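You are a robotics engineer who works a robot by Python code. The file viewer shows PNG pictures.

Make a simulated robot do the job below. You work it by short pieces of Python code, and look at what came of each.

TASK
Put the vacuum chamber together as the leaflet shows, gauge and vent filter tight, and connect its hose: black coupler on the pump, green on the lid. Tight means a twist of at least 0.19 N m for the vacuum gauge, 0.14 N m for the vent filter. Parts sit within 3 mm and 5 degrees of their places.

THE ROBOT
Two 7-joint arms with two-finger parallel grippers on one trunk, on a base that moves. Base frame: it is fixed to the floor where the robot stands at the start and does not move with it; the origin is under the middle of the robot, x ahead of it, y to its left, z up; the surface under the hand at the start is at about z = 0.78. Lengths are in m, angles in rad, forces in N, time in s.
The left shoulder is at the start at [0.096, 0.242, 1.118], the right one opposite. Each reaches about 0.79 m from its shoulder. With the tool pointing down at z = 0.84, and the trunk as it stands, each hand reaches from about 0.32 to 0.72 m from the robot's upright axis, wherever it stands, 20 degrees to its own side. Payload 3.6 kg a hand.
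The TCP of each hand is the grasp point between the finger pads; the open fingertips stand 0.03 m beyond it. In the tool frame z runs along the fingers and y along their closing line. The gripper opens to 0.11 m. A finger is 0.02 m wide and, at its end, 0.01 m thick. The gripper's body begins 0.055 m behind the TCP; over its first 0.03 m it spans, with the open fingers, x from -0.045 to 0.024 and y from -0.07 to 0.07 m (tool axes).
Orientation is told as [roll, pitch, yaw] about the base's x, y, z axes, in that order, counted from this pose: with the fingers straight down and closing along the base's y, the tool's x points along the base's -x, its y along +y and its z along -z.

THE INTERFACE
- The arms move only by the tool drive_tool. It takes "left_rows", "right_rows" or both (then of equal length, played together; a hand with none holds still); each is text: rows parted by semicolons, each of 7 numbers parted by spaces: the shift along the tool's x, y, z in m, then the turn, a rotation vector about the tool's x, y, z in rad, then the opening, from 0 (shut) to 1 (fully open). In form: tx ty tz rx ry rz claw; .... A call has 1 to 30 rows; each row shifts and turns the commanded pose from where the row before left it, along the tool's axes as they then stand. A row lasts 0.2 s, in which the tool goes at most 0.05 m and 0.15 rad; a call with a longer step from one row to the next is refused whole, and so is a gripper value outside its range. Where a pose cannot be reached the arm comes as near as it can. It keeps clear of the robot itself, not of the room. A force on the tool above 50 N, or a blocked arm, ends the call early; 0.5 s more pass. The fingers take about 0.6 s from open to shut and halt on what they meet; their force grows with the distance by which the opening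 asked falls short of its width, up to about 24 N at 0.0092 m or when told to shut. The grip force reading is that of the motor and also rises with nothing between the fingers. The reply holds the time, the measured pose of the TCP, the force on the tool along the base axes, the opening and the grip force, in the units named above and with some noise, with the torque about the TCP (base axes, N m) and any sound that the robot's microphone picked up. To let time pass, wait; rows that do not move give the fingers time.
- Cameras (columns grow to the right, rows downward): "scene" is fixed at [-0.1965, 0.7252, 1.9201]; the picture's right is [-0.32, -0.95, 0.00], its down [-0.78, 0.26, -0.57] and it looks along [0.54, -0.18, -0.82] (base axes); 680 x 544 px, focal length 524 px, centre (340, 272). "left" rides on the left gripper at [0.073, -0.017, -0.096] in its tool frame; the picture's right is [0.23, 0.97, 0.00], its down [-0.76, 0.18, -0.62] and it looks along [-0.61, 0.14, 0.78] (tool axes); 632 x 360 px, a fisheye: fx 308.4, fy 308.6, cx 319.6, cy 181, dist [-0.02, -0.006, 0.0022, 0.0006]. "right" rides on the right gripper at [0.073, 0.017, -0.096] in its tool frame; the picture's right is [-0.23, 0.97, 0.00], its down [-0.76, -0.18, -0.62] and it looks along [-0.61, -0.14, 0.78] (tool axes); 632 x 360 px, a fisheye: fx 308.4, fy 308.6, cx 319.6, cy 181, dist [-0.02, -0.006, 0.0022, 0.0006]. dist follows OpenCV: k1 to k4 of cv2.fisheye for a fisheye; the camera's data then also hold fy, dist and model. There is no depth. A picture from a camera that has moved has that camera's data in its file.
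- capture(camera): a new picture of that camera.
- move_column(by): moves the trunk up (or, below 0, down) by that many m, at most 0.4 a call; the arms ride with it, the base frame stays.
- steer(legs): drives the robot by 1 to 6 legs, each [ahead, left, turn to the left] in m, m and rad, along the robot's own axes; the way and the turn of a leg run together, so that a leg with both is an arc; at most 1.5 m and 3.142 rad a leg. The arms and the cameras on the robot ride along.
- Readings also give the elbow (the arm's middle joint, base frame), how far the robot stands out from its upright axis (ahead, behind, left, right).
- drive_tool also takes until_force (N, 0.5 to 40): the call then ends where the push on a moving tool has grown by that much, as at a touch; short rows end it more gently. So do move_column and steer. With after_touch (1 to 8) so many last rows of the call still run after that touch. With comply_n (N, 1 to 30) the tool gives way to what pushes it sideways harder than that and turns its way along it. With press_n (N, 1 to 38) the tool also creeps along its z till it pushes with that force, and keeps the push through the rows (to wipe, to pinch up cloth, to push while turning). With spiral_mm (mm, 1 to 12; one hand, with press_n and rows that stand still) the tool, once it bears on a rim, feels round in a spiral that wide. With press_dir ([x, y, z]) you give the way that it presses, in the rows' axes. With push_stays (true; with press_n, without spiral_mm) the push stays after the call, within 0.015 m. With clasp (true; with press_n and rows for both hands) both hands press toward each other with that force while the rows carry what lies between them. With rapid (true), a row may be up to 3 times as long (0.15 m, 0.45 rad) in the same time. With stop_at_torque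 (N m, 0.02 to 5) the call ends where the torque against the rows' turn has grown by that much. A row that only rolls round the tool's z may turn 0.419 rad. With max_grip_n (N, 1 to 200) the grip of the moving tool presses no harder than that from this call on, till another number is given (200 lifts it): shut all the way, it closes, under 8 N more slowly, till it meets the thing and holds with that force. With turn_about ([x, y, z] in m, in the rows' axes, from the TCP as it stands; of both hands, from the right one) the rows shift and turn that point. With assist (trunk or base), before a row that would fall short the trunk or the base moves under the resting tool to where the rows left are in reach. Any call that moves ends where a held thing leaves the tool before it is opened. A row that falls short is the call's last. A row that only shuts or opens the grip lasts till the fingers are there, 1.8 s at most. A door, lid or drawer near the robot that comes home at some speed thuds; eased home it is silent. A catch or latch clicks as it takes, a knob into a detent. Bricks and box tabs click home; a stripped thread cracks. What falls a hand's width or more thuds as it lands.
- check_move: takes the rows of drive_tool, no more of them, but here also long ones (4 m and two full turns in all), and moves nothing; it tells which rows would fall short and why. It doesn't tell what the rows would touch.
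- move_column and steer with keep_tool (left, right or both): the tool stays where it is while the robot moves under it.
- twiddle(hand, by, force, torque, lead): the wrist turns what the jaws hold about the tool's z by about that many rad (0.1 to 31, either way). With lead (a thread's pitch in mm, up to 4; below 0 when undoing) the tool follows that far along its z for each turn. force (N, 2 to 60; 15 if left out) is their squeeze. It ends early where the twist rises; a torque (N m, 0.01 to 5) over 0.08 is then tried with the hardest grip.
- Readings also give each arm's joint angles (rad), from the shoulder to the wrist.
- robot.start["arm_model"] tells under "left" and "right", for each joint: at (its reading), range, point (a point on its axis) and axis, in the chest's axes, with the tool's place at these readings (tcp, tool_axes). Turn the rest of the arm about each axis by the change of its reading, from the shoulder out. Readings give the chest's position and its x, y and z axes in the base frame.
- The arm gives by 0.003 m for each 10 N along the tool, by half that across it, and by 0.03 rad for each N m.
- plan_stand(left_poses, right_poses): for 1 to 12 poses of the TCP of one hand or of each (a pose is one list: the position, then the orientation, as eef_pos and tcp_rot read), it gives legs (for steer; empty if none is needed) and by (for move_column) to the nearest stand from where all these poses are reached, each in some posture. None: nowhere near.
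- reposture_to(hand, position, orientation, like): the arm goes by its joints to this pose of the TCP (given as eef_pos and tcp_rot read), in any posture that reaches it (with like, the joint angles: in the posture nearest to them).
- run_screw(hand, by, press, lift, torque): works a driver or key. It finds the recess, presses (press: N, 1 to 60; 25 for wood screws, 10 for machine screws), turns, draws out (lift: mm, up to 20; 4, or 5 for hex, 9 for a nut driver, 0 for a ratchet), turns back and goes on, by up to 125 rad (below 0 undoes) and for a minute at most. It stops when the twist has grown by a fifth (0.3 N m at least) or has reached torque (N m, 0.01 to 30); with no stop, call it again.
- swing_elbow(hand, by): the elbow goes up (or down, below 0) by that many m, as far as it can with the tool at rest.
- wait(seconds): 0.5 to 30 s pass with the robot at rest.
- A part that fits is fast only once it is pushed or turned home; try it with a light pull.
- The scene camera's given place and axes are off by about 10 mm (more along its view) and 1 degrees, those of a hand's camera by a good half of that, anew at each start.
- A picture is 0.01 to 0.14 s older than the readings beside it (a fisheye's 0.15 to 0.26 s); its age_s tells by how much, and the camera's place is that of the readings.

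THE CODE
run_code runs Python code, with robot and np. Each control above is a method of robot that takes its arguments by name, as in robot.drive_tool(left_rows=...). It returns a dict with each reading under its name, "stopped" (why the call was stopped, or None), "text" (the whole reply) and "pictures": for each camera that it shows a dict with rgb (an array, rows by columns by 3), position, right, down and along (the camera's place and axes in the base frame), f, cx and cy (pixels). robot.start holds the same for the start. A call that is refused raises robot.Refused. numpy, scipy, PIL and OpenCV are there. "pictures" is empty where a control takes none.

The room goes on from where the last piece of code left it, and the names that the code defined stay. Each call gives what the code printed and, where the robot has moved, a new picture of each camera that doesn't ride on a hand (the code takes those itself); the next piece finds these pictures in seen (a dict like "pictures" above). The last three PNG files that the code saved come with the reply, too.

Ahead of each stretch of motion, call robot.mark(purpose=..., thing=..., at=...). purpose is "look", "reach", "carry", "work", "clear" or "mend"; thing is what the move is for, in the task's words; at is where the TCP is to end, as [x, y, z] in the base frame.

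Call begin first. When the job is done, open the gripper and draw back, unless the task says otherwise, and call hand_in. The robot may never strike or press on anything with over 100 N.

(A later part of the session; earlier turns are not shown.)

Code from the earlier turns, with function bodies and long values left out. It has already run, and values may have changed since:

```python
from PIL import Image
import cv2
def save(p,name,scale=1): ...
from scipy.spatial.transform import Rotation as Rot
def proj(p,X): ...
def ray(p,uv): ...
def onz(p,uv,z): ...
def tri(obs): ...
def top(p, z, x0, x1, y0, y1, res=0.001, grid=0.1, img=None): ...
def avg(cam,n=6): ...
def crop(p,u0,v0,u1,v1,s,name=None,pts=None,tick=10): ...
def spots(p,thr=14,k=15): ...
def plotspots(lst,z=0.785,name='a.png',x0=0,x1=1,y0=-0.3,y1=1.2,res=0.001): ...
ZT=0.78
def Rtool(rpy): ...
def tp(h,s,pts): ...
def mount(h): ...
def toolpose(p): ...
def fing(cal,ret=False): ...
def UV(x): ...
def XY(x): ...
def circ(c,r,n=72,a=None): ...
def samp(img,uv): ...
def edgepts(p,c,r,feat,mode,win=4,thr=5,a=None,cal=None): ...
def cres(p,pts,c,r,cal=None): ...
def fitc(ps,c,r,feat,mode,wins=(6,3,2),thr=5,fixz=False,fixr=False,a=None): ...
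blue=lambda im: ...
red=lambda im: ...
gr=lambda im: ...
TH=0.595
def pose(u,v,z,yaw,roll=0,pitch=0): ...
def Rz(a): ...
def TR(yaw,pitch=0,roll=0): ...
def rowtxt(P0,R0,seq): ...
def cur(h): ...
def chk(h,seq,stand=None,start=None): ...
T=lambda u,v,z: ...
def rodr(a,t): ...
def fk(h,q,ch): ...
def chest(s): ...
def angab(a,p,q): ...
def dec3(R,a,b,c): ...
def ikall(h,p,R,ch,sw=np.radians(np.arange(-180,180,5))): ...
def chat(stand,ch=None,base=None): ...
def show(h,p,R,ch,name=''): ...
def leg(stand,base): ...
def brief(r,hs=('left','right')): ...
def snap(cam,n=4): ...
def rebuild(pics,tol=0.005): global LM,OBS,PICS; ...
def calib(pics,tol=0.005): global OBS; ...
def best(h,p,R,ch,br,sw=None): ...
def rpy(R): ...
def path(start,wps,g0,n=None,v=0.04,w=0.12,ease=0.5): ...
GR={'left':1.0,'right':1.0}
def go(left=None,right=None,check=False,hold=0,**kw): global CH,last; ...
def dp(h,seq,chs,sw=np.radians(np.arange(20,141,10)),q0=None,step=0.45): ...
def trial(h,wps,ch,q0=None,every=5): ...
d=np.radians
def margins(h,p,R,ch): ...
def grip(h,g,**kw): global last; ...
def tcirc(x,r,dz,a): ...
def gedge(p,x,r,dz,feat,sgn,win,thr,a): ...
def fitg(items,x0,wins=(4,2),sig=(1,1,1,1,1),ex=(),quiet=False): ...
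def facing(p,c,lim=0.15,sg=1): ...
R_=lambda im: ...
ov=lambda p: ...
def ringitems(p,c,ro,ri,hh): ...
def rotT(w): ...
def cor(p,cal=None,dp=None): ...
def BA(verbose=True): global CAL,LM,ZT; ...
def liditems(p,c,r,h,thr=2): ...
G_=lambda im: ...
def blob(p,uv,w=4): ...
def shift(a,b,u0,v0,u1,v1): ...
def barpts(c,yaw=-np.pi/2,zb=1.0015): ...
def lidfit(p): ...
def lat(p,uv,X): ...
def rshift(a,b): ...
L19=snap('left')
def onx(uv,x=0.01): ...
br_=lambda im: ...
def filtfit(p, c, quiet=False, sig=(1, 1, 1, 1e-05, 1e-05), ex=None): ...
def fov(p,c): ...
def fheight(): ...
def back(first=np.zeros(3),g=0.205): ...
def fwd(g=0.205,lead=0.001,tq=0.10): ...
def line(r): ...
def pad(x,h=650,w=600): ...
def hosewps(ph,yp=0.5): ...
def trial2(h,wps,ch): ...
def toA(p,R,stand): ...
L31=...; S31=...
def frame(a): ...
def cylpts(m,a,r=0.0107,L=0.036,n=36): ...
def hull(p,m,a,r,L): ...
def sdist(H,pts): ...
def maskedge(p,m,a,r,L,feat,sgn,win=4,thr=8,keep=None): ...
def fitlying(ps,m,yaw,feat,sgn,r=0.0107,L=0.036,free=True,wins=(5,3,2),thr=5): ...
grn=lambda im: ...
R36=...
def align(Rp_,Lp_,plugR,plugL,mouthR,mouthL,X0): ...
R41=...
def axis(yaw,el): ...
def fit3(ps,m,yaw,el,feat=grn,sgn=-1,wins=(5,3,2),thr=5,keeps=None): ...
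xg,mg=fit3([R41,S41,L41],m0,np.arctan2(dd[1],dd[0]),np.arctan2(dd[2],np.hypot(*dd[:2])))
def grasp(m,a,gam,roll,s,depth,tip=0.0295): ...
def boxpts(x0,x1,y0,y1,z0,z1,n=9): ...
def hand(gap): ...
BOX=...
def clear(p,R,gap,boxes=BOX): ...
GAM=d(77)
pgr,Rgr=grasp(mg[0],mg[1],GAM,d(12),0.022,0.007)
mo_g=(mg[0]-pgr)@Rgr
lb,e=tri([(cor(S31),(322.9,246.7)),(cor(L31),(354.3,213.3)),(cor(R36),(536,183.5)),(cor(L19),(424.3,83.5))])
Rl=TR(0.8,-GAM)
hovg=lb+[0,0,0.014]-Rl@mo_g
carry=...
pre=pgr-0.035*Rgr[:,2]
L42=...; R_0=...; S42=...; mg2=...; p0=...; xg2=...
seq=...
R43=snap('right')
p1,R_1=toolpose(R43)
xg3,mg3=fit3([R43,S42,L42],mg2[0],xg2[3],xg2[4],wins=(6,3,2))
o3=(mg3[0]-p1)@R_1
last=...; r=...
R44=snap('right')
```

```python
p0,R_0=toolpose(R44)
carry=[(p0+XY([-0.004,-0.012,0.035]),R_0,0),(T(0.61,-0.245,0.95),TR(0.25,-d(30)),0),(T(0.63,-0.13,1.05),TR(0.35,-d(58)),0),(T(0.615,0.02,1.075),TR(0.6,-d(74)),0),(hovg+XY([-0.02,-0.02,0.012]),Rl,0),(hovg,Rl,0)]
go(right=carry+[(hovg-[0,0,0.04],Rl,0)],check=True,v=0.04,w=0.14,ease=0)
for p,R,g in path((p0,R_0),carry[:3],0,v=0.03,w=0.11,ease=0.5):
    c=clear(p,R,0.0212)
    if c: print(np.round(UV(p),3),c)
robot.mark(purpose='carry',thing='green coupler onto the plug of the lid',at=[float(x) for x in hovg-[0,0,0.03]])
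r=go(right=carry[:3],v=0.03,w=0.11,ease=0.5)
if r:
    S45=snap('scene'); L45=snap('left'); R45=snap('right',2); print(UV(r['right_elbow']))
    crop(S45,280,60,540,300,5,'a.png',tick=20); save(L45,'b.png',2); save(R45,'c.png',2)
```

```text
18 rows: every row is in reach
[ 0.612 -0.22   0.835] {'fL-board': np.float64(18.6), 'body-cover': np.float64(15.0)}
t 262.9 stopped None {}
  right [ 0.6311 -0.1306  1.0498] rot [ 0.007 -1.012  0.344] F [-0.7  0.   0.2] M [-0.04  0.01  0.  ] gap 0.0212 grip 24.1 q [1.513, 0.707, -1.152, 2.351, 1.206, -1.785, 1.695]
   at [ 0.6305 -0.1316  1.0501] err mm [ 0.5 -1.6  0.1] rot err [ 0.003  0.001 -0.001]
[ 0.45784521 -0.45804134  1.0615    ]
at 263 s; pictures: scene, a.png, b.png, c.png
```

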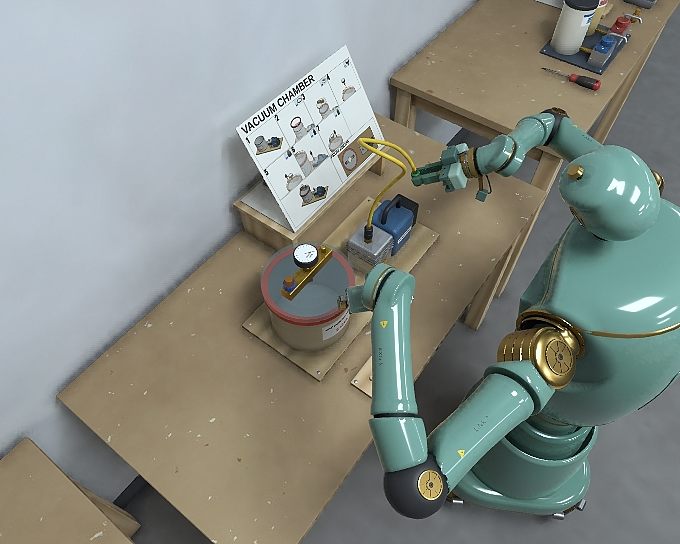

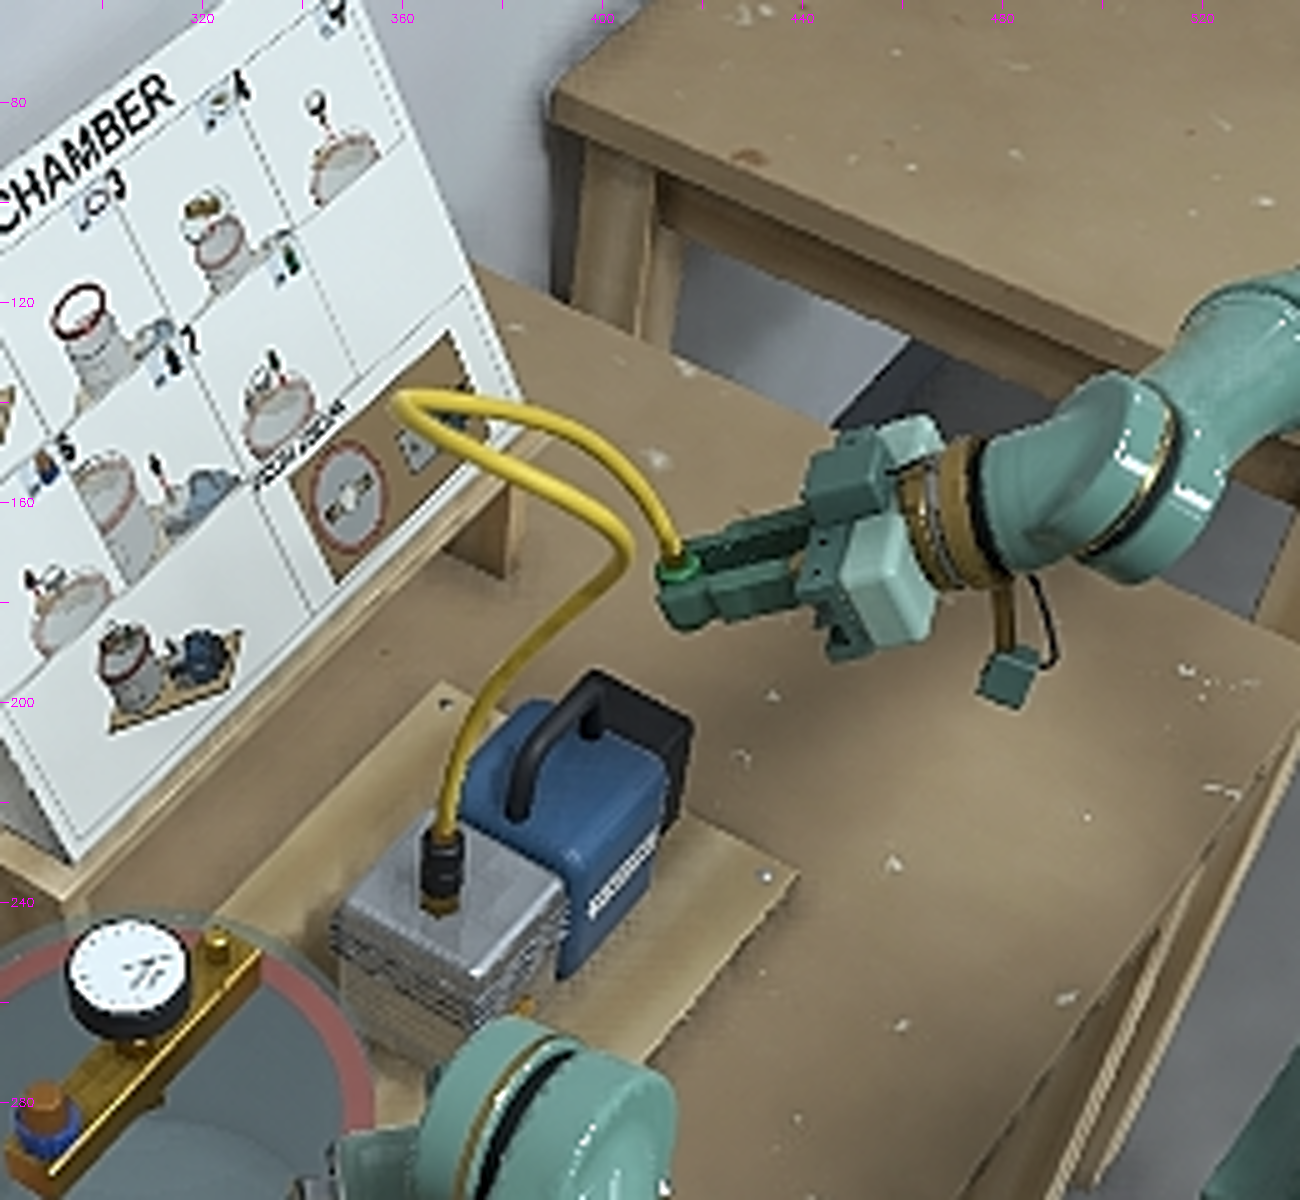

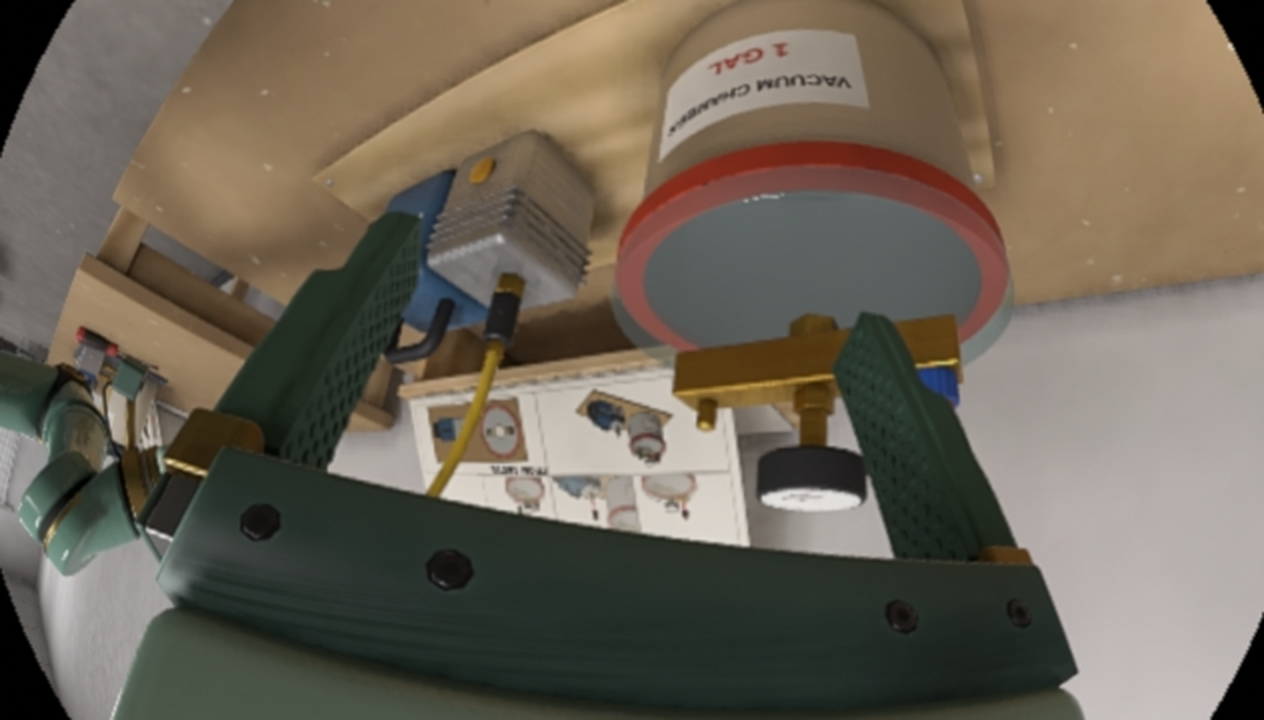

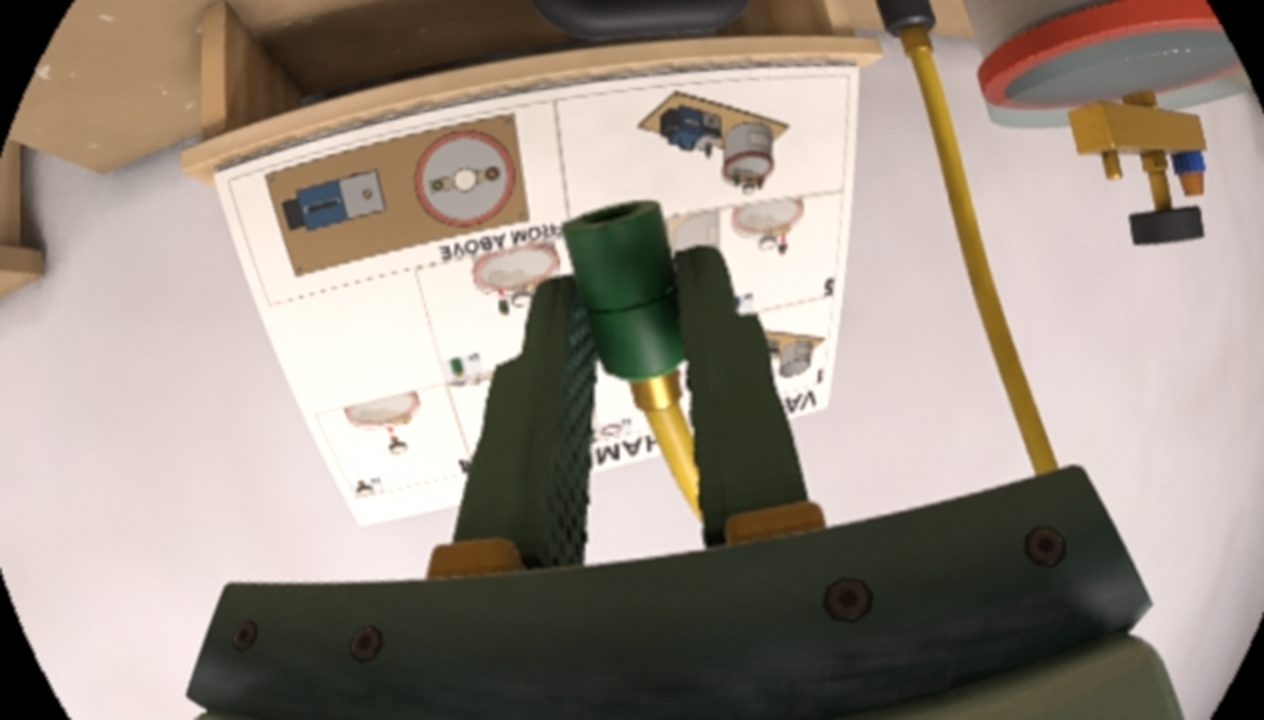

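```python
def skel(p,roi=None):
    im=p['rgb'].astype(float); m=(im[...,0]>im[...,2]*1.9)&(im[...,1]>im[...,0]*0.68)&(im[...,0]>70)&(im[...,1]-im[...,2]>40)
    if roi: mm=np.zeros_like(m); mm[roi[1]:roi[3],roi[0]:roi[2]]=1; m&=mm
    return m
cS=np.array([(368.5,226),(370,215),(374,204),(381,194),(391,184),(400,176),(404.5,169.5),(402,164),(394,158.5),(382,152),(370,146.5),(362,142),(359.5,139.5),(364,138.8),(374,139.7),(386,142.5),(397,147.5),(406,156),(412,164),(414.5,170)])
cR=np.array([(459,25),(464,50),(474,85),(485,125),(498,165),(511,205),(522,234)])
from scipy.interpolate import splprep,splev
tck,_=splprep(cS.T,s=1.0); dS=np.array(splev(np.linspace(0,1,600),tck)).T
for uv in cR:
    best_=min(((np.abs(np.array(tri([(cor(R45),uv),(cor(S45),q)])[1])).sum(),k) for k,q in enumerate(dS[:260])))
    X,e=tri([(cor(R45),uv),(cor(S45),dS[best_[1]])]); print(uv,np.round(UV(X),3),np.round(dS[best_[1]]),e)
p0,R_0=toolpose(R45)
xg5,mg5=fit3([R45,S45],p0+R_0@mo_g,0.35,d(71),wins=(5,3,2)); print((mg5[0]-p0)@R_0,mg5[1]@R_0)
r=last; print(UV(r['right_contact_force']),UV(r['right_ft_torque']))
```

```text
[459  25] [0.69  0.016 0.96 ] [369. 224.] [array([ 0., -0.]), array([-0., -0.])]
[464  50] [0.691 0.013 0.981] [369. 218.] [array([-0.1,  0.1]), array([0., 0.])]
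[474  85] [0.688 0.012 1.01 ] [371. 210.] [array([ 0.1, -0.1]), array([-0., -0.])]
[485 125] [0.681 0.007 1.04 ] [375. 202.] [array([-0.1,  0.1]), array([0., 0.])]
[498 165] [0.67  0.004 1.069] [381. 194.] [array([-0.,  0.]), array([-0.,  0.])]
[511 205] [0.657 0.    1.095] [387. 187.] [array([-0. ,  0.1]), array([-0.,  0.])]
[522 234] [ 6.470e-01 -1.000e-03  1.114e+00] [392. 183.] [array([-0.1,  0.1]), array([-0.,  0.])]
mouth u,v,z,yaw,el [ 0.6453 -0.1267  1.0161  0.3993  1.2442] [(91, 0.31), (98, 0.19)]
[ 0.02041575 -0.00047294  0.03123659] [ 0.97286102 -0.01869401  0.23063384]
[-0.7210926   0.00504585  0.2       ] [-0.03873103  0.01413887  0.        ]
at 263 s; pictures: none, as the robot has not moved
```

```python
from scipy.optimize import minimize
NS=30
def ptrans(t,n):
    for i in range(1,len(t)):
        c=np.cross(t[i-1],t[i]); d_=1+t[i-1]@t[i]; n=n+np.cross(c,n)+np.cross(c,np.cross(c,n))/d_
    return n
def reftw(x,n0,n1):
    e=np.diff(x,axis=0); t=e/np.linalg.norm(e,axis=1)[:,None]; n=ptrans(t,n0); return np.arctan2(np.cross(n,n1)@t[-1],n@n1)
def ends(back_g,a_g,L):
    l=L/NS; b0=np.array([0.6903,0.0164,0.9143+0.035+0.008]); g0=back_g-a_g*0.008
    return np.array([b0-[0,0,l/2],b0+[0,0,l/2]]),np.array([g0-a_g*l/2,g0+a_g*l/2])
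IJ=np.array([(i,j) for i in range(2*NS+3) for j in range(i+7,2*NS+3)])
def solve_rod(x,A,B,n0,n1,tw,L,wg,gj,obs=None,it=600):
    l=L/NS; st_={'tw':tw}
    def E(y):
        X=np.vstack([A,y.reshape(-1,3)*0.01,B]); e=np.diff(X,axis=0); ln=np.linalg.norm(e,axis=1); t=e/ln[:,None]
        ge=(2e4*(ln-l)/l)[:,None]*t; en=(1e4*(ln-l)**2/l).sum()
        c=(t[:-1]*t[1:]).sum(1); en+=(2*(1-c)/(1+c)/l).sum(); dc=(-4/(1+c)**2/l)[:,None]
        ge[:-1]+=dc*(t[1:]-c[:,None]*t[:-1])/ln[:-1,None]; ge[1:]+=dc*(t[:-1]-c[:,None]*t[1:])/ln[1:,None]
        kb=2*np.cross(t[:-1],t[1:])/(1+c)[:,None]
        th=reftw(X,n0,n1); th+=2*np.pi*np.round((st_['tw']-th)/2/np.pi); en+=gj*th**2/2/L; m=gj*th/L*SG
        ge[:-1]+=m*kb/2/ln[:-1,None]; ge[1:]+=m*kb/2/ln[1:,None]
        g=np.zeros_like(X); g[1:]+=ge; g[:-1]-=ge; en+=wg*l*(X[:,2]-1).sum(); g[:,2]+=wg*l
        M=np.zeros((2*len(X)-1,3)); M[::2]=X; M[1::2]=(X[1:]+X[:-1])/2; gm=np.zeros_like(M)
        D=M[IJ[:,0]]-M[IJ[:,1]]; dist=np.linalg.norm(D,axis=1); k=dist<0.014
        if k.any():
            pen=0.014-dist[k]; en+=(3e4*pen**2).sum(); f=(-6e4*pen/dist[k])[:,None]*D[k]; np.add.at(gm,IJ[k,0],f); np.add.at(gm,IJ[k,1],-f)
        if obs is not None:
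            D=M[:-6,None]-obs[None,:,:3]; dist=np.linalg.norm(D,axis=2); pen=np.clip(obs[None,:,3]+0.005-dist,0,None); en+=(3e4*pen**2).sum(); gm[:-6]+=((-6e4*pen/dist)[...,None]*D).sum(1); st_['hit']=pen.max()
        g+=gm[::2]; g[1:]+=gm[1::2]/2; g[:-1]+=gm[1::2]/2
        st_['last']=th; st_['self']=k.any()
        return en,g[2:-2].ravel()*0.01
    def cb(y): st_['tw']=st_['last']
    s=minimize(E,x[2:-2].ravel()*100,jac=True,method='L-BFGS-B',callback=cb,options=dict(maxiter=it,maxcor=30,ftol=1e-12,gtol=1e-4)); E(s.x)
    return np.vstack([A,s.x.reshape(-1,3)*0.01,B]),st_['last'],s.fun,st_
# sign of the twist gradient
x=np.cumsum(np.random.RandomState(0).randn(6,3)*0.3+[0,0,1],0); x[1]=x[0]+[0,0,1]; x[-1]=x[-2]+[0,0,1]; e=np.diff(x,axis=0); ln=np.linalg.norm(e,axis=1); t=e/ln[:,None]; kb=2*np.cross(t[:-1],t[1:])/(1+(t[:-1]*t[1:]).sum(1))[:,None]
ge=np.zeros_like(e); ge[:-1]+=kb/2/ln[:-1,None]; ge[1:]+=kb/2/ln[1:,None]; x2=x.copy(); x2[2,0]+=1e-6; n_=np.array([1.,0,0])
SG=np.sign((reftw(x2,n_,n_)-reftw(x,n_,n_))/1e-6/(ge[1,0]-ge[2,0])); print(SG,(reftw(x2,n_,n_)-reftw(x,n_,n_))/1e-6,ge[1,0]-ge[2,0])
# initial hose length from the first pictures
m=skel(S31,(385,160,490,230)); vv,uu=np.nonzero(m); X=np.array([UV(q) for q in onz(cor(S31),np.c_[uu,vv],ZT+0.005)]); print('apex u',X[:,0].max()-0.0045,'v range',X[:,1].min(),X[:,1].max())
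Image.fromarray(top(cor(S31),ZT+0.005,0.5,0.95,-0.15,0.3,res=0.0005,grid=0.05)).save('a.png')
```

```text
1.0 -0.1838346625395587 -0.18383470178855577
apex u 0.8275963542114684 v range -0.4144865696613178 -0.25525427542696055
at 263 s; pictures: a.png
```

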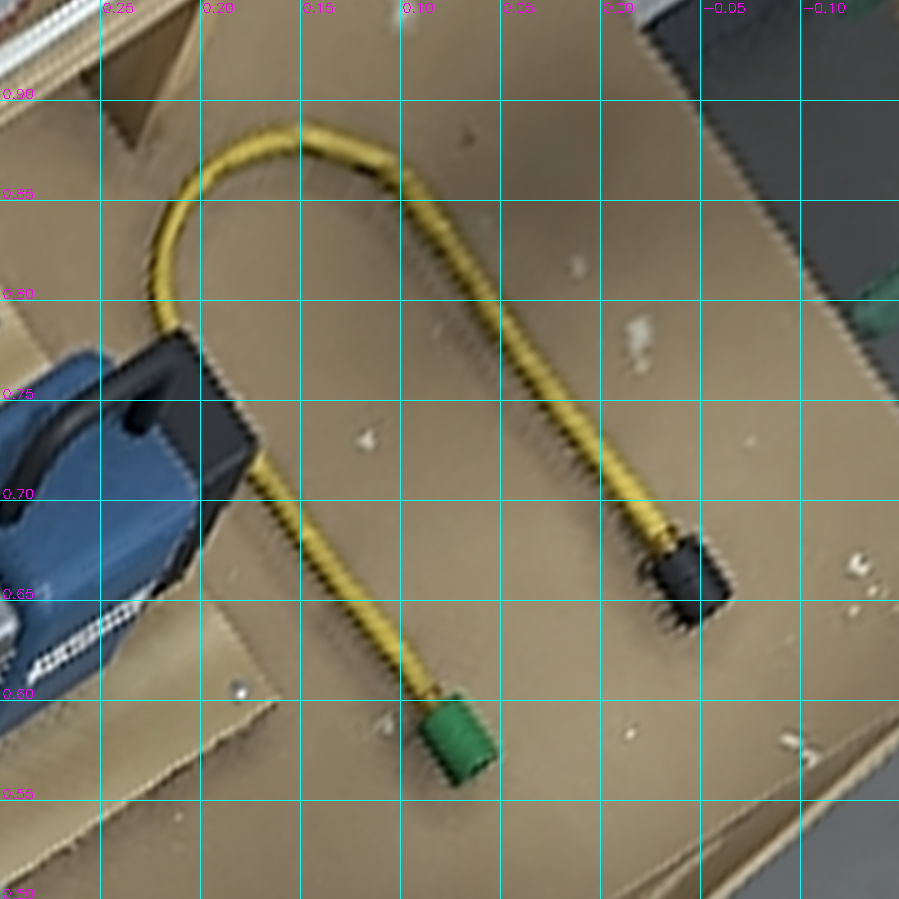

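```python
import inspect
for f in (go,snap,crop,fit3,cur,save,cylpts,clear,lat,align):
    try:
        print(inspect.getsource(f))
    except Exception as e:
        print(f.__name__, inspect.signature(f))
print(GR)
print(carry)
print(hovg, lb, GAM, mo_g)
```

```text
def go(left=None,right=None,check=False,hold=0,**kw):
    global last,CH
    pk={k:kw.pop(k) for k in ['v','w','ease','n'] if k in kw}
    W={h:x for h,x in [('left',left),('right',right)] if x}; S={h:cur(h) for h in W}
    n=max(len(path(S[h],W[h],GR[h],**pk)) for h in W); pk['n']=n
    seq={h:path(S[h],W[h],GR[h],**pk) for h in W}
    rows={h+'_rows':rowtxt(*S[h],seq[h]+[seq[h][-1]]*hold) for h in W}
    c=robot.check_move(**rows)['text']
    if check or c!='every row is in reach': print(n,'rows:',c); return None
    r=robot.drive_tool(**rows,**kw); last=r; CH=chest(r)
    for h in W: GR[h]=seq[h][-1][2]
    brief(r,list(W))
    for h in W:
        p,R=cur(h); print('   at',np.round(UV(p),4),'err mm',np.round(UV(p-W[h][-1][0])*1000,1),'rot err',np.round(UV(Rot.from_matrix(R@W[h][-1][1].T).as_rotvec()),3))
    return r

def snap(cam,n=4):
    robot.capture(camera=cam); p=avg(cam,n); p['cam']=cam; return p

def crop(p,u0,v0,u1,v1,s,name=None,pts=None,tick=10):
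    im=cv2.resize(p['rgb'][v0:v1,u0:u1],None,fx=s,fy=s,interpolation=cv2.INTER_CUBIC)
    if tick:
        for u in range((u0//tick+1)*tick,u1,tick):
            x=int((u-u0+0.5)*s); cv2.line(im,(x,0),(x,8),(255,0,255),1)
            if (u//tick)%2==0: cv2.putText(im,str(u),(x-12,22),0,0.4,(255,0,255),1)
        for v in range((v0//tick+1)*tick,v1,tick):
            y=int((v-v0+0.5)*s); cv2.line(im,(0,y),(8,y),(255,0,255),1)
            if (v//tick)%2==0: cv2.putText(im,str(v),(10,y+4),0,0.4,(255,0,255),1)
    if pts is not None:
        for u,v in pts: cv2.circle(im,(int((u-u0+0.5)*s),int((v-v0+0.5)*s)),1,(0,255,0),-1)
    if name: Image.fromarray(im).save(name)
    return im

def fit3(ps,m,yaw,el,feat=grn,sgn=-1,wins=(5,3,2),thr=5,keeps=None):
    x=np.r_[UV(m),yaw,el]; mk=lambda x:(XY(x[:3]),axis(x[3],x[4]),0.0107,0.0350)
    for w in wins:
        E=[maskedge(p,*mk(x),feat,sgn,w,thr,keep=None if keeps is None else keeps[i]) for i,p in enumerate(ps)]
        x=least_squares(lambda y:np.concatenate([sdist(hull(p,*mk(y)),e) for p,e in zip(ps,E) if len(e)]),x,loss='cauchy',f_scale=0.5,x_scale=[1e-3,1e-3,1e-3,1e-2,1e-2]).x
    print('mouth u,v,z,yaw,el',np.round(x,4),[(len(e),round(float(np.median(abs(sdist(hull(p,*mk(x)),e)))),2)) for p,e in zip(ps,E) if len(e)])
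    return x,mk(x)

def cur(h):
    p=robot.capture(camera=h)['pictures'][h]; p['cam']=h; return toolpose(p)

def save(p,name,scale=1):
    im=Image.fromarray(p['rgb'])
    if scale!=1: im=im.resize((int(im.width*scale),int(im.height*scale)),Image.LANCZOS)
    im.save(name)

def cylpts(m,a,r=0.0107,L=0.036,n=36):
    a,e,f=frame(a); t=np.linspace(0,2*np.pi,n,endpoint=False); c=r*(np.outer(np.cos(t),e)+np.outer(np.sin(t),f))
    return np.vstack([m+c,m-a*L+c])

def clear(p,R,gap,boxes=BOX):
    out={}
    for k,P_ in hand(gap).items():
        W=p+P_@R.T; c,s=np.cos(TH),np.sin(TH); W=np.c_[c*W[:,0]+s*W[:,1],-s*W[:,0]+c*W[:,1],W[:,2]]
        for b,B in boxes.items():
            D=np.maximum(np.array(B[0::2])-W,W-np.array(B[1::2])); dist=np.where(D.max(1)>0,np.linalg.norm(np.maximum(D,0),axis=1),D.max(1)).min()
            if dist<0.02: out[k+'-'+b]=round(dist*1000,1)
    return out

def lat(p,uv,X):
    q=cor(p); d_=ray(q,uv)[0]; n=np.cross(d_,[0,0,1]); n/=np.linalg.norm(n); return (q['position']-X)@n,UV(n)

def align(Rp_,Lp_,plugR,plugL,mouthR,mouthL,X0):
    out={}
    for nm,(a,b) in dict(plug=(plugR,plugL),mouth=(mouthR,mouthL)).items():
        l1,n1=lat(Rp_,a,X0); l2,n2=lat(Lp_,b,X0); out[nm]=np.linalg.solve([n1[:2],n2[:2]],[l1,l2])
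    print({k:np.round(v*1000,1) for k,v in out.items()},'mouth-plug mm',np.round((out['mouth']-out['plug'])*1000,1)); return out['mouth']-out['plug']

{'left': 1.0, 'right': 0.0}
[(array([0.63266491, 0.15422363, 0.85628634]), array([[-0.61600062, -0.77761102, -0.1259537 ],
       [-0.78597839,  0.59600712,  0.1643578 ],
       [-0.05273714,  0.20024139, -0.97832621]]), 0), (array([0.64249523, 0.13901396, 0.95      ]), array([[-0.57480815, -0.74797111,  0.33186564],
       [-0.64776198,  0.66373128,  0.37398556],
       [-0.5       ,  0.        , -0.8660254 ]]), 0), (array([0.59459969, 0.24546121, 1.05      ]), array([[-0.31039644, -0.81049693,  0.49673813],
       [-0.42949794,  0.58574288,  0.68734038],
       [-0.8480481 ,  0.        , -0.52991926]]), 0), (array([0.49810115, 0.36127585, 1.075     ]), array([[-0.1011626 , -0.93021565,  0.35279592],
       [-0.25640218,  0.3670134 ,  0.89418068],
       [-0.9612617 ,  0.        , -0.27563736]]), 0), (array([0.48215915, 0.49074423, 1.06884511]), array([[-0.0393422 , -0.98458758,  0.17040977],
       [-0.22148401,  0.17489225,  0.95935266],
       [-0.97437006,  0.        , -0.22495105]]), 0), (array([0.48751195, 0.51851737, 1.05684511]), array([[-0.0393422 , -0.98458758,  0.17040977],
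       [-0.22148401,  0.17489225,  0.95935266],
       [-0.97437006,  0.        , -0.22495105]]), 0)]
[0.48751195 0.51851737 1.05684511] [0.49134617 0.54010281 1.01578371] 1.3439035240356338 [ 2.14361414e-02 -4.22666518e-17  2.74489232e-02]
at 263 s; pictures: none, as the robot has not moved
```

```python
S50=snap('scene',6); R50=snap('right',4); L50=snap('left',4)
crop(S50,180,100,560,400,3,'s.png',tick=20); save(R50,'r.png',2); save(L50,'l.png',2)
```

```text
at 263 s; pictures: s.png, r.png, l.png
```

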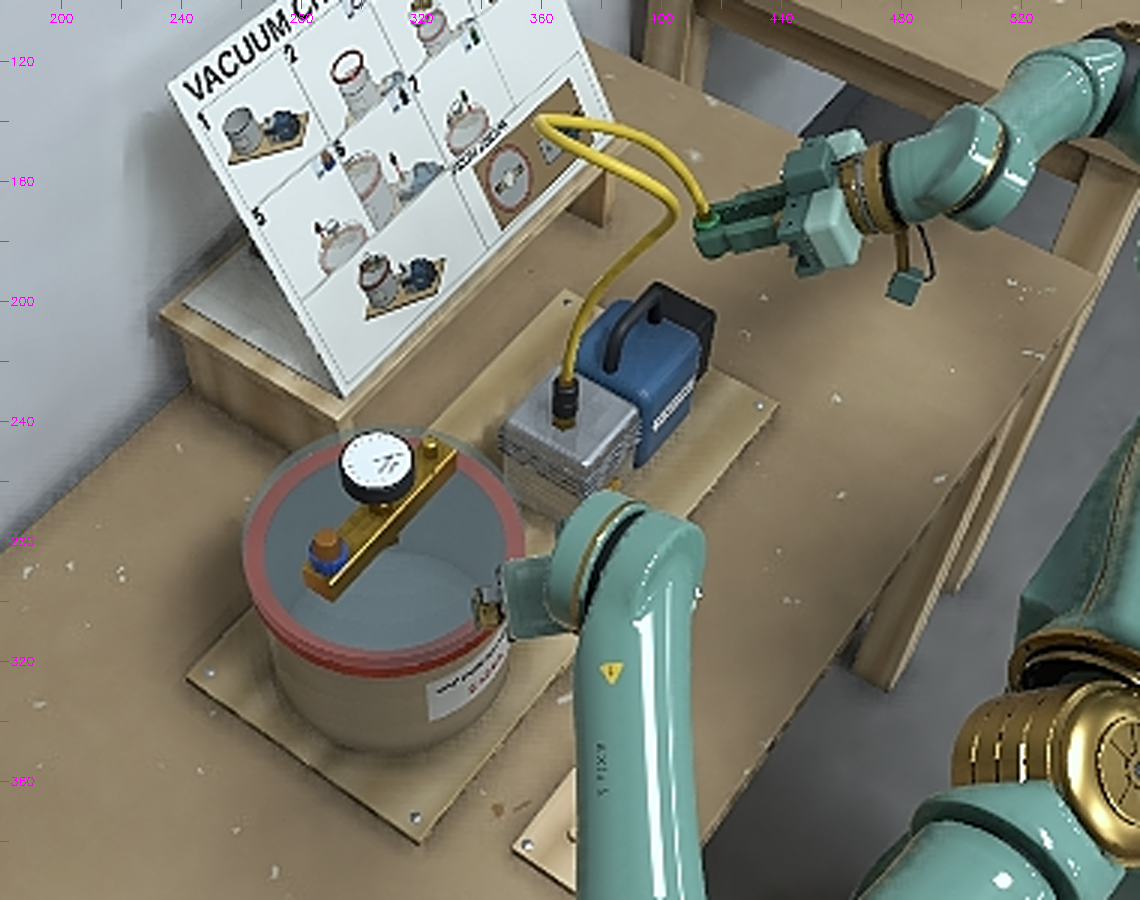

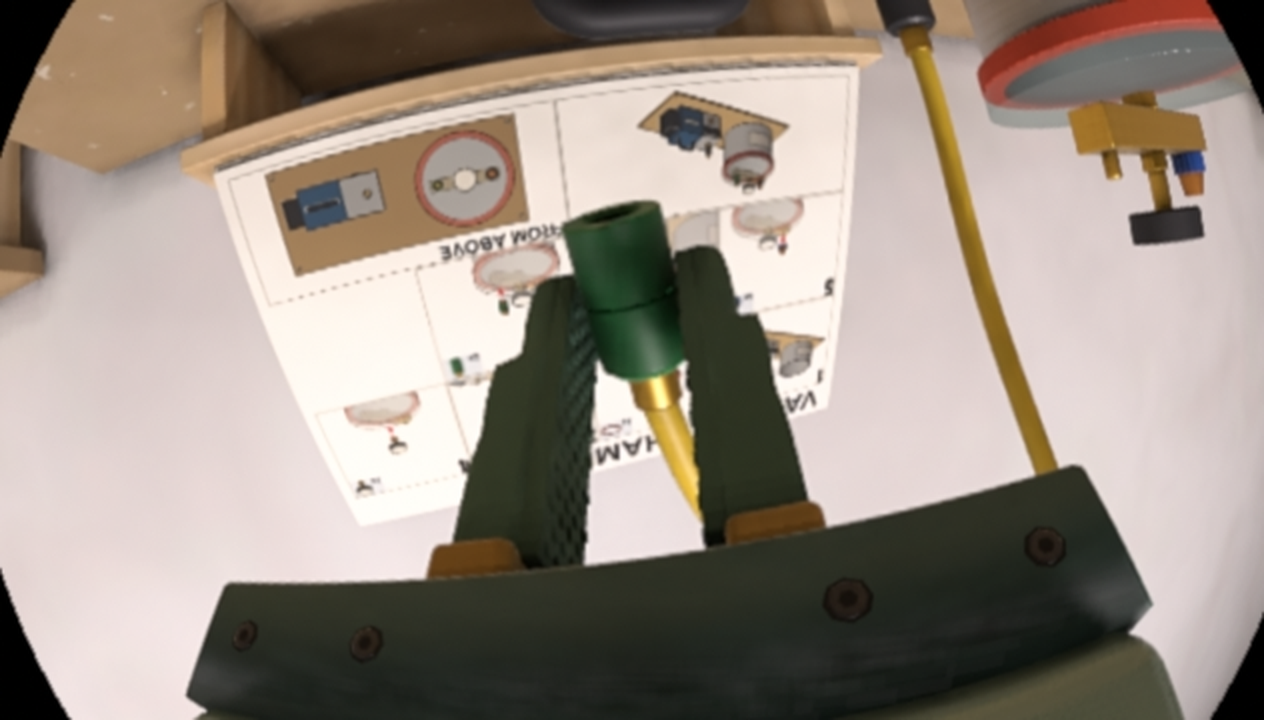

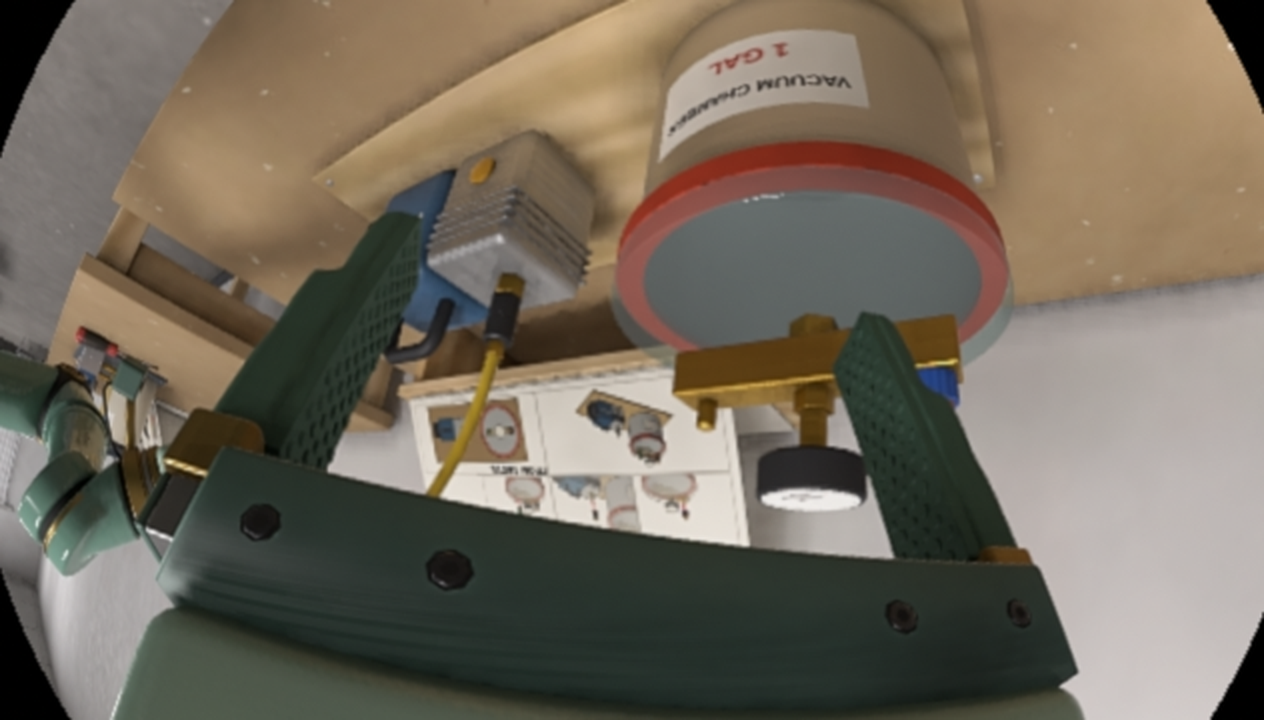

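```python
print(NS, np.shape(cS), np.shape(dS), np.shape(cR))
print(np.round(np.array(cS),1)[:40]); print(np.round(np.array(dS),1)[:40]); print(np.round(np.array(cR),1))
print(BOX)
p0,R0=cur('right'); print(UV(p0), R0)
```

```text
30 (20, 2) (600, 2) (7, 2)
[[368.5 226. ]
 [370.  215. ]
 [374.  204. ]
 [381.  194. ]
 [391.  184. ]
 [400.  176. ]
 [404.5 169.5]
 [402.  164. ]
 [394.  158.5]
 [382.  152. ]
 [370.  146.5]
 [362.  142. ]
 [359.5 139.5]
 [364.  138.8]
 [374.  139.7]
 [386.  142.5]
 [397.  147.5]
 [406.  156. ]
 [412.  164. ]
 [414.5 170. ]]
[[368.5 226. ]
 [368.5 225.7]
 [368.5 225.4]
 [368.5 225. ]
 [368.5 224.7]
 [368.6 224.4]
 [368.6 224.1]
 [368.6 223.7]
 [368.6 223.4]
 [368.6 223.1]
 [368.7 222.8]
 [368.7 222.4]
 [368.7 222.1]
 [368.7 221.8]
 [368.8 221.5]
 [368.8 221.1]
 [368.8 220.8]
 [368.9 220.5]
 [368.9 220.2]
 [369.  219.9]
 [369.  219.5]
 [369.1 219.2]
 [369.1 218.9]
 [369.2 218.6]
 [369.2 218.3]
 [369.3 218. ]
 [369.3 217.6]
 [369.4 217.3]
 [369.5 217. ]
 [369.5 216.7]
 [369.6 216.4]
 [369.7 216.1]
 [369.7 215.8]
 [369.8 215.4]
 [369.9 215.1]
 [370.  214.8]
 [370.1 214.5]
 [370.1 214.2]
 [370.2 213.9]
 [370.3 213.6]]
[[459  25]
 [464  50]
 [474  85]
 [485 125]
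 [498 165]
 [511 205]
 [522 234]]
{'table': [0.41, 1.05, -0.52, 0.735, 0.7, 0.7801], 'board': [0.585, 0.832, -0.198, 0.354, 0.7, 0.7905], 'cover': [0.655, 0.725, -0.179, -0.138, 0.81, 0.889], 'motor': [0.643, 0.737, -0.14, -0.045, 0.79, 0.907], 'handle': [0.68, 0.7, -0.128, -0.052, 0.9, 0.952], 'head': [0.648, 0.733, -0.045, 0.04, 0.79, 0.9]}
[ 0.63047875 -0.13171877  1.04992669] [[-0.31282816 -0.810194    0.49570579]
 [-0.42825527  0.58615483  0.68776445]
 [-0.84778297  0.00286348 -0.53033559]]
at 263 s; pictures: none, as the robot has not moved
```

```python
import time
from scipy.interpolate import CubicSpline
from scipy.spatial import cKDTree
Rt=Rot.from_rotvec([0,0,-TH]).as_matrix()   # base->table
ax_t=np.array([0.974,0,0.225]); mo_t=np.array([0.021,0,0.029])
def gend(p,R):
    a=Rt@R@ax_t; m=Rt@(p+R@mo_t); return m-a*0.035,a,Rt@R[:,1]
cSs=cor(S50); cRr=cor(R50)
def toB(X): return X@Rt
def dens(X,n=300):
    s=np.linspace(0,1,len(X)); return CubicSpline(s,X)(np.linspace(0,1,n))
def init3(L):
    bg,a,n1=gend(p0,R0)
    P=np.array([[0.69,0.0164,0.95],[0.688,0.012,1.01],[0.67,0.004,1.069],[0.647,0,1.114],[0.635,0,1.18],[0.68,-0.02,1.24],[0.75,-0.06,1.21],[0.74,-0.11,1.15],bg-a*0.04,bg])
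    s=np.r_[0,np.cumsum(np.linalg.norm(np.diff(P,axis=0),axis=1))]; return CubicSpline(s,P)(np.linspace(0,s[-1],NS+2)),s[-1]
x0,Ls=init3(0.65); print(Ls, x0.shape, IJ.shape, IJ.max())
bg,a,n1=gend(p0,R0); print(bg,a,n1)
def score(X):
    D=dens(X); e1=cKDTree(proj(cSs,toB(D))).query(np.array(cS))[0]; e2=cKDTree(dS).query(proj(cSs,toB(dens(X[1:-1],40))))[0]; e3=cKDTree(proj(cRr,toB(D))).query(np.array(cR))[0]
    return np.r_[e1,e2*0.7,e3*0.5]
def run(tw,L,wg,gj,x=None,it=600):
    A,B=ends(bg,a,L); n0=np.array([0,1.,0]); x=x0 if x is None else x
    # choose n0 so that the twist of the start shape is tw
    t=reftw(np.vstack([A,x[2:-2],B]),n0,n1); ph=t-tw; n0=np.array([-np.sin(ph),np.cos(ph),0])
    return solve_rod(x,A,B,n0,n1,tw,L,wg,gj,it=it)+(n0,)
t0=time.time()
for tw in (-6,-3,0,3,6):
    X,th,en,st,n0=run(tw,0.62,0,0.8); e=score(X); print(tw,round(th,2),round(en,1),np.sqrt((e**2).mean()).round(2),X[15].round(3),round(time.time()-t0,1))
```

```text
0.6196460667612465 (32, 3) (1596, 2) 62
[ 0.65382792 -0.12320886  1.04982083] [-0.30702857 -0.10901599 -0.94506612] [-0.34241603  0.93954407  0.00286348]
-6 -4.13 45.8 24.28 [ 0.544 -0.135  1.151] 1.8
-3 -3.69 29.2 13.34 [0.631 0.023 1.236] 3.2
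0 -1.43 19.2 12.24 [0.693 0.038 1.24 ] 5.3
3 0.96 18.3 15.68 [0.743 0.031 1.235] 6.9
6 3.19 26.4 19.41 [7.890e-01 1.000e-03 1.224e+00] 8.2
at 263 s; pictures: none, as the robot has not moved
```

```python
res=[]; t0=time.time()
for L in (0.62,0.68):
  for wg in (0,150,400):
    for tw in (-6,-4,-2,0):
        X,th,en,st,n0=run(tw,L,wg,0.8,it=1200); e=score(X); res.append((np.sqrt((e**2).mean()),tw,L,wg,th,X))
        if time.time()-t0>100: break
res.sort(key=lambda r:r[0])
for r in res[:10]: print(np.round(r[:5],2))
im=crop(S50,330,100,480,250,6,None,tick=10)
for r,c in zip(res[:3],[(255,0,0),(0,200,0),(0,0,255)]):
    for u,v in proj(cSs,toB(dens(r[5],120))): cv2.circle(im,(int((u-330+.5)*6),int((v-100+.5)*6)),2,c,-1)
Image.fromarray(im).save('s.png'); print(time.time()-t0)
```

```text
[ 10.77  -2.     0.62 150.    -2.94]
[11.54 -2.    0.62  0.   -2.98]
[ 11.64  -2.     0.68 150.    -2.81]
[12.23  0.    0.62  0.   -1.43]
[ 12.86   0.     0.62 150.    -1.46]
[13.44 -2.    0.68  0.   -2.85]
[14.44  0.    0.68  0.   -1.35]
[16.43 -4.    0.62  0.   -4.31]
[ 16.56   0.     0.68 150.    -1.4 ]
[17.96 -4.    0.68  0.   -4.1 ]
62.284600257873535
at 263 s; pictures: s.png
```

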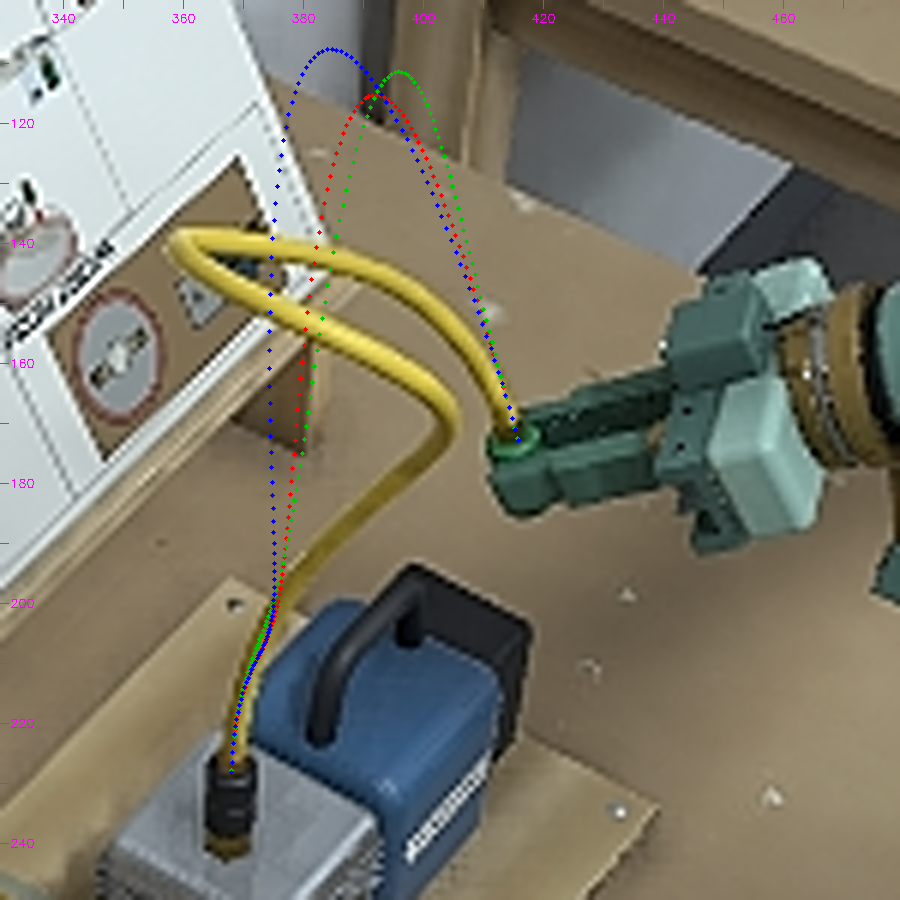

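```python
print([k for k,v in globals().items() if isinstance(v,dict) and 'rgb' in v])
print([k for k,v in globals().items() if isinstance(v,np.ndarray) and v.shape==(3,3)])
S0=robot.start['pictures']['scene']; save(S0,'s0.png',2)
```

```text
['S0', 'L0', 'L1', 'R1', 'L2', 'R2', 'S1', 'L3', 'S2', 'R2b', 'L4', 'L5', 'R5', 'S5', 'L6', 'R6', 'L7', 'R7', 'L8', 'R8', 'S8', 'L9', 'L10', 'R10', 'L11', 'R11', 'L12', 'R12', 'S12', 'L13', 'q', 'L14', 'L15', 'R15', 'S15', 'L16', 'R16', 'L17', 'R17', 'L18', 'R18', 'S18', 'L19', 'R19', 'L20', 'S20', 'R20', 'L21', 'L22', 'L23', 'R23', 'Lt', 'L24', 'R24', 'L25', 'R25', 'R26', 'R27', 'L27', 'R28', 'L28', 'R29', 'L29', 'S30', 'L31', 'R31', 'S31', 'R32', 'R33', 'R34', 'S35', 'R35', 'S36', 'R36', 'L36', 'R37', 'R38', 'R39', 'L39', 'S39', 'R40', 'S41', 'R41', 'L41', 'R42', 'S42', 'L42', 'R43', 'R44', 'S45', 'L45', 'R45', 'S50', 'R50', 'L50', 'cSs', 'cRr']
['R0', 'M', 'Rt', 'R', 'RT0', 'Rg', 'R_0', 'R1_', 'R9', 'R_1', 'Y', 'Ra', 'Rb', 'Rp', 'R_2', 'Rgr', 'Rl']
at 263 s; pictures: s0.png
```

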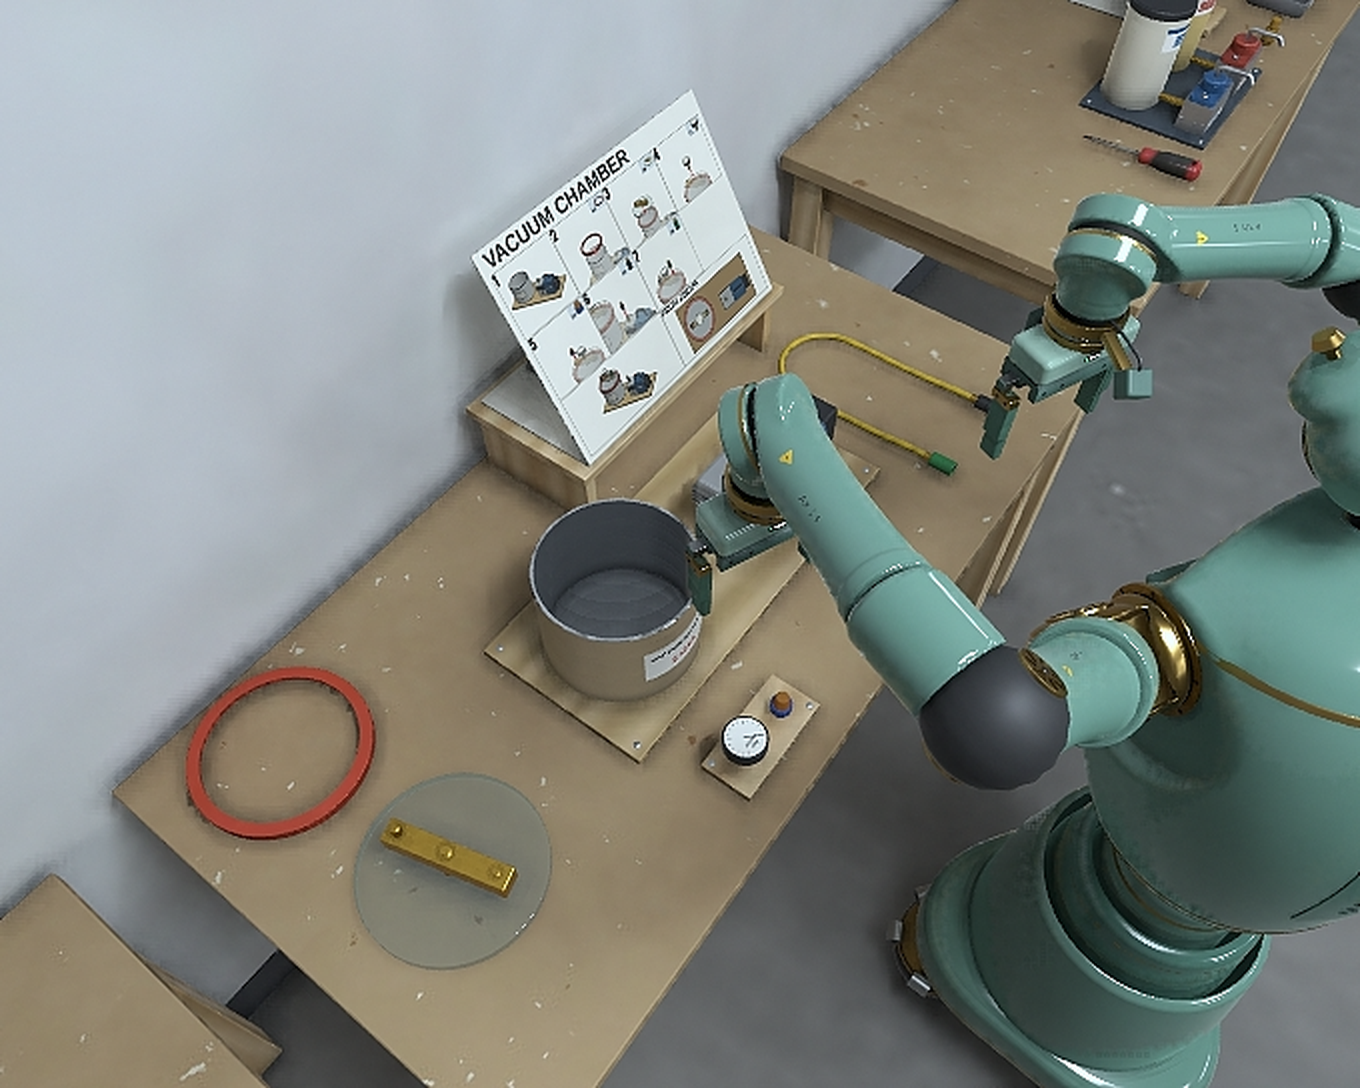

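```python
ims=[crop(globals()[k],340,100,520,260,4,None,tick=20) for k in ('S31','S35','S36','S39','S42','S50')]
Image.fromarray(np.vstack([np.hstack(ims[:3]),np.hstack(ims[3:])])).save('s.png')
for k in ['R32','R33','R34','R35','R36','R37','R38','R39','R40','R41','R42','R43','R44','R45']:
    p,R=toolpose(globals()[k]); Rtb=Rot.from_rotvec([0,0,-TH]).as_matrix()@R
    print(k,np.round(UV(p),3),'z',np.round(Rtb[:,2],2),'y',np.round(Rtb[:,1],2))
```

```text
R32 [ 0.56  -0.403  0.857] z [-0.5   0.   -0.87] y [-0.  1.  0.]
R33 [ 0.534 -0.401  0.814] z [-0.5  -0.01 -0.87] y [-0.    1.   -0.01]
R34 [ 0.534 -0.401  0.814] z [-0.5  -0.01 -0.87] y [-0.    1.   -0.01]
R35 [ 0.601 -0.199  1.013] z [ 0.66  0.12 -0.75] y [-0.17  0.98  0.  ]
R36 [0.667 0.011 0.976] z [ 0.84  0.21 -0.5 ] y [-0.25  0.97 -0.  ]
R37 [0.667 0.011 0.951] z [ 0.84  0.22 -0.49] y [-0.25  0.97 -0.  ]
R38 [0.667 0.011 0.947] z [ 0.85  0.22 -0.47] y [-0.25  0.97 -0.  ]
R39 [0.667 0.01  0.946] z [ 0.85  0.22 -0.48] y [-0.25  0.97 -0.  ]
R40 [0.668 0.01  0.947] z [ 0.84  0.22 -0.5 ] y [-0.25  0.97  0.  ]
R41 [ 0.592 -0.234  0.936] z [-0. -0. -1.] y [ 0.  1. -0.]
R42 [ 0.617 -0.222  0.853] z [-0.01  0.21 -0.98] y [-0.31  0.93  0.2 ]
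R43 [ 0.614 -0.215  0.821] z [-0.01  0.21 -0.98] y [-0.31  0.93  0.2 ]
R44 [ 0.614 -0.215  0.821] z [-0.01  0.21 -0.98] y [-0.31  0.93  0.2 ]
R45 [ 0.63  -0.132  1.05 ] z [ 0.8   0.29 -0.53] y [-0.34  0.94  0.  ]
at 263 s; pictures: none, as the robot has not moved
```

```python
ims=[crop(globals()[k],340,100,520,260,3,None,tick=20) for k in ('S31','S35','S36','S39','S42','S50')]
Image.fromarray(np.vstack([np.hstack(ims[:3]),np.hstack(ims[3:])])).save('hist.png')
save(R41,'r41.png',2)
```

```text
at 263 s; pictures: hist.png, r41.png
```

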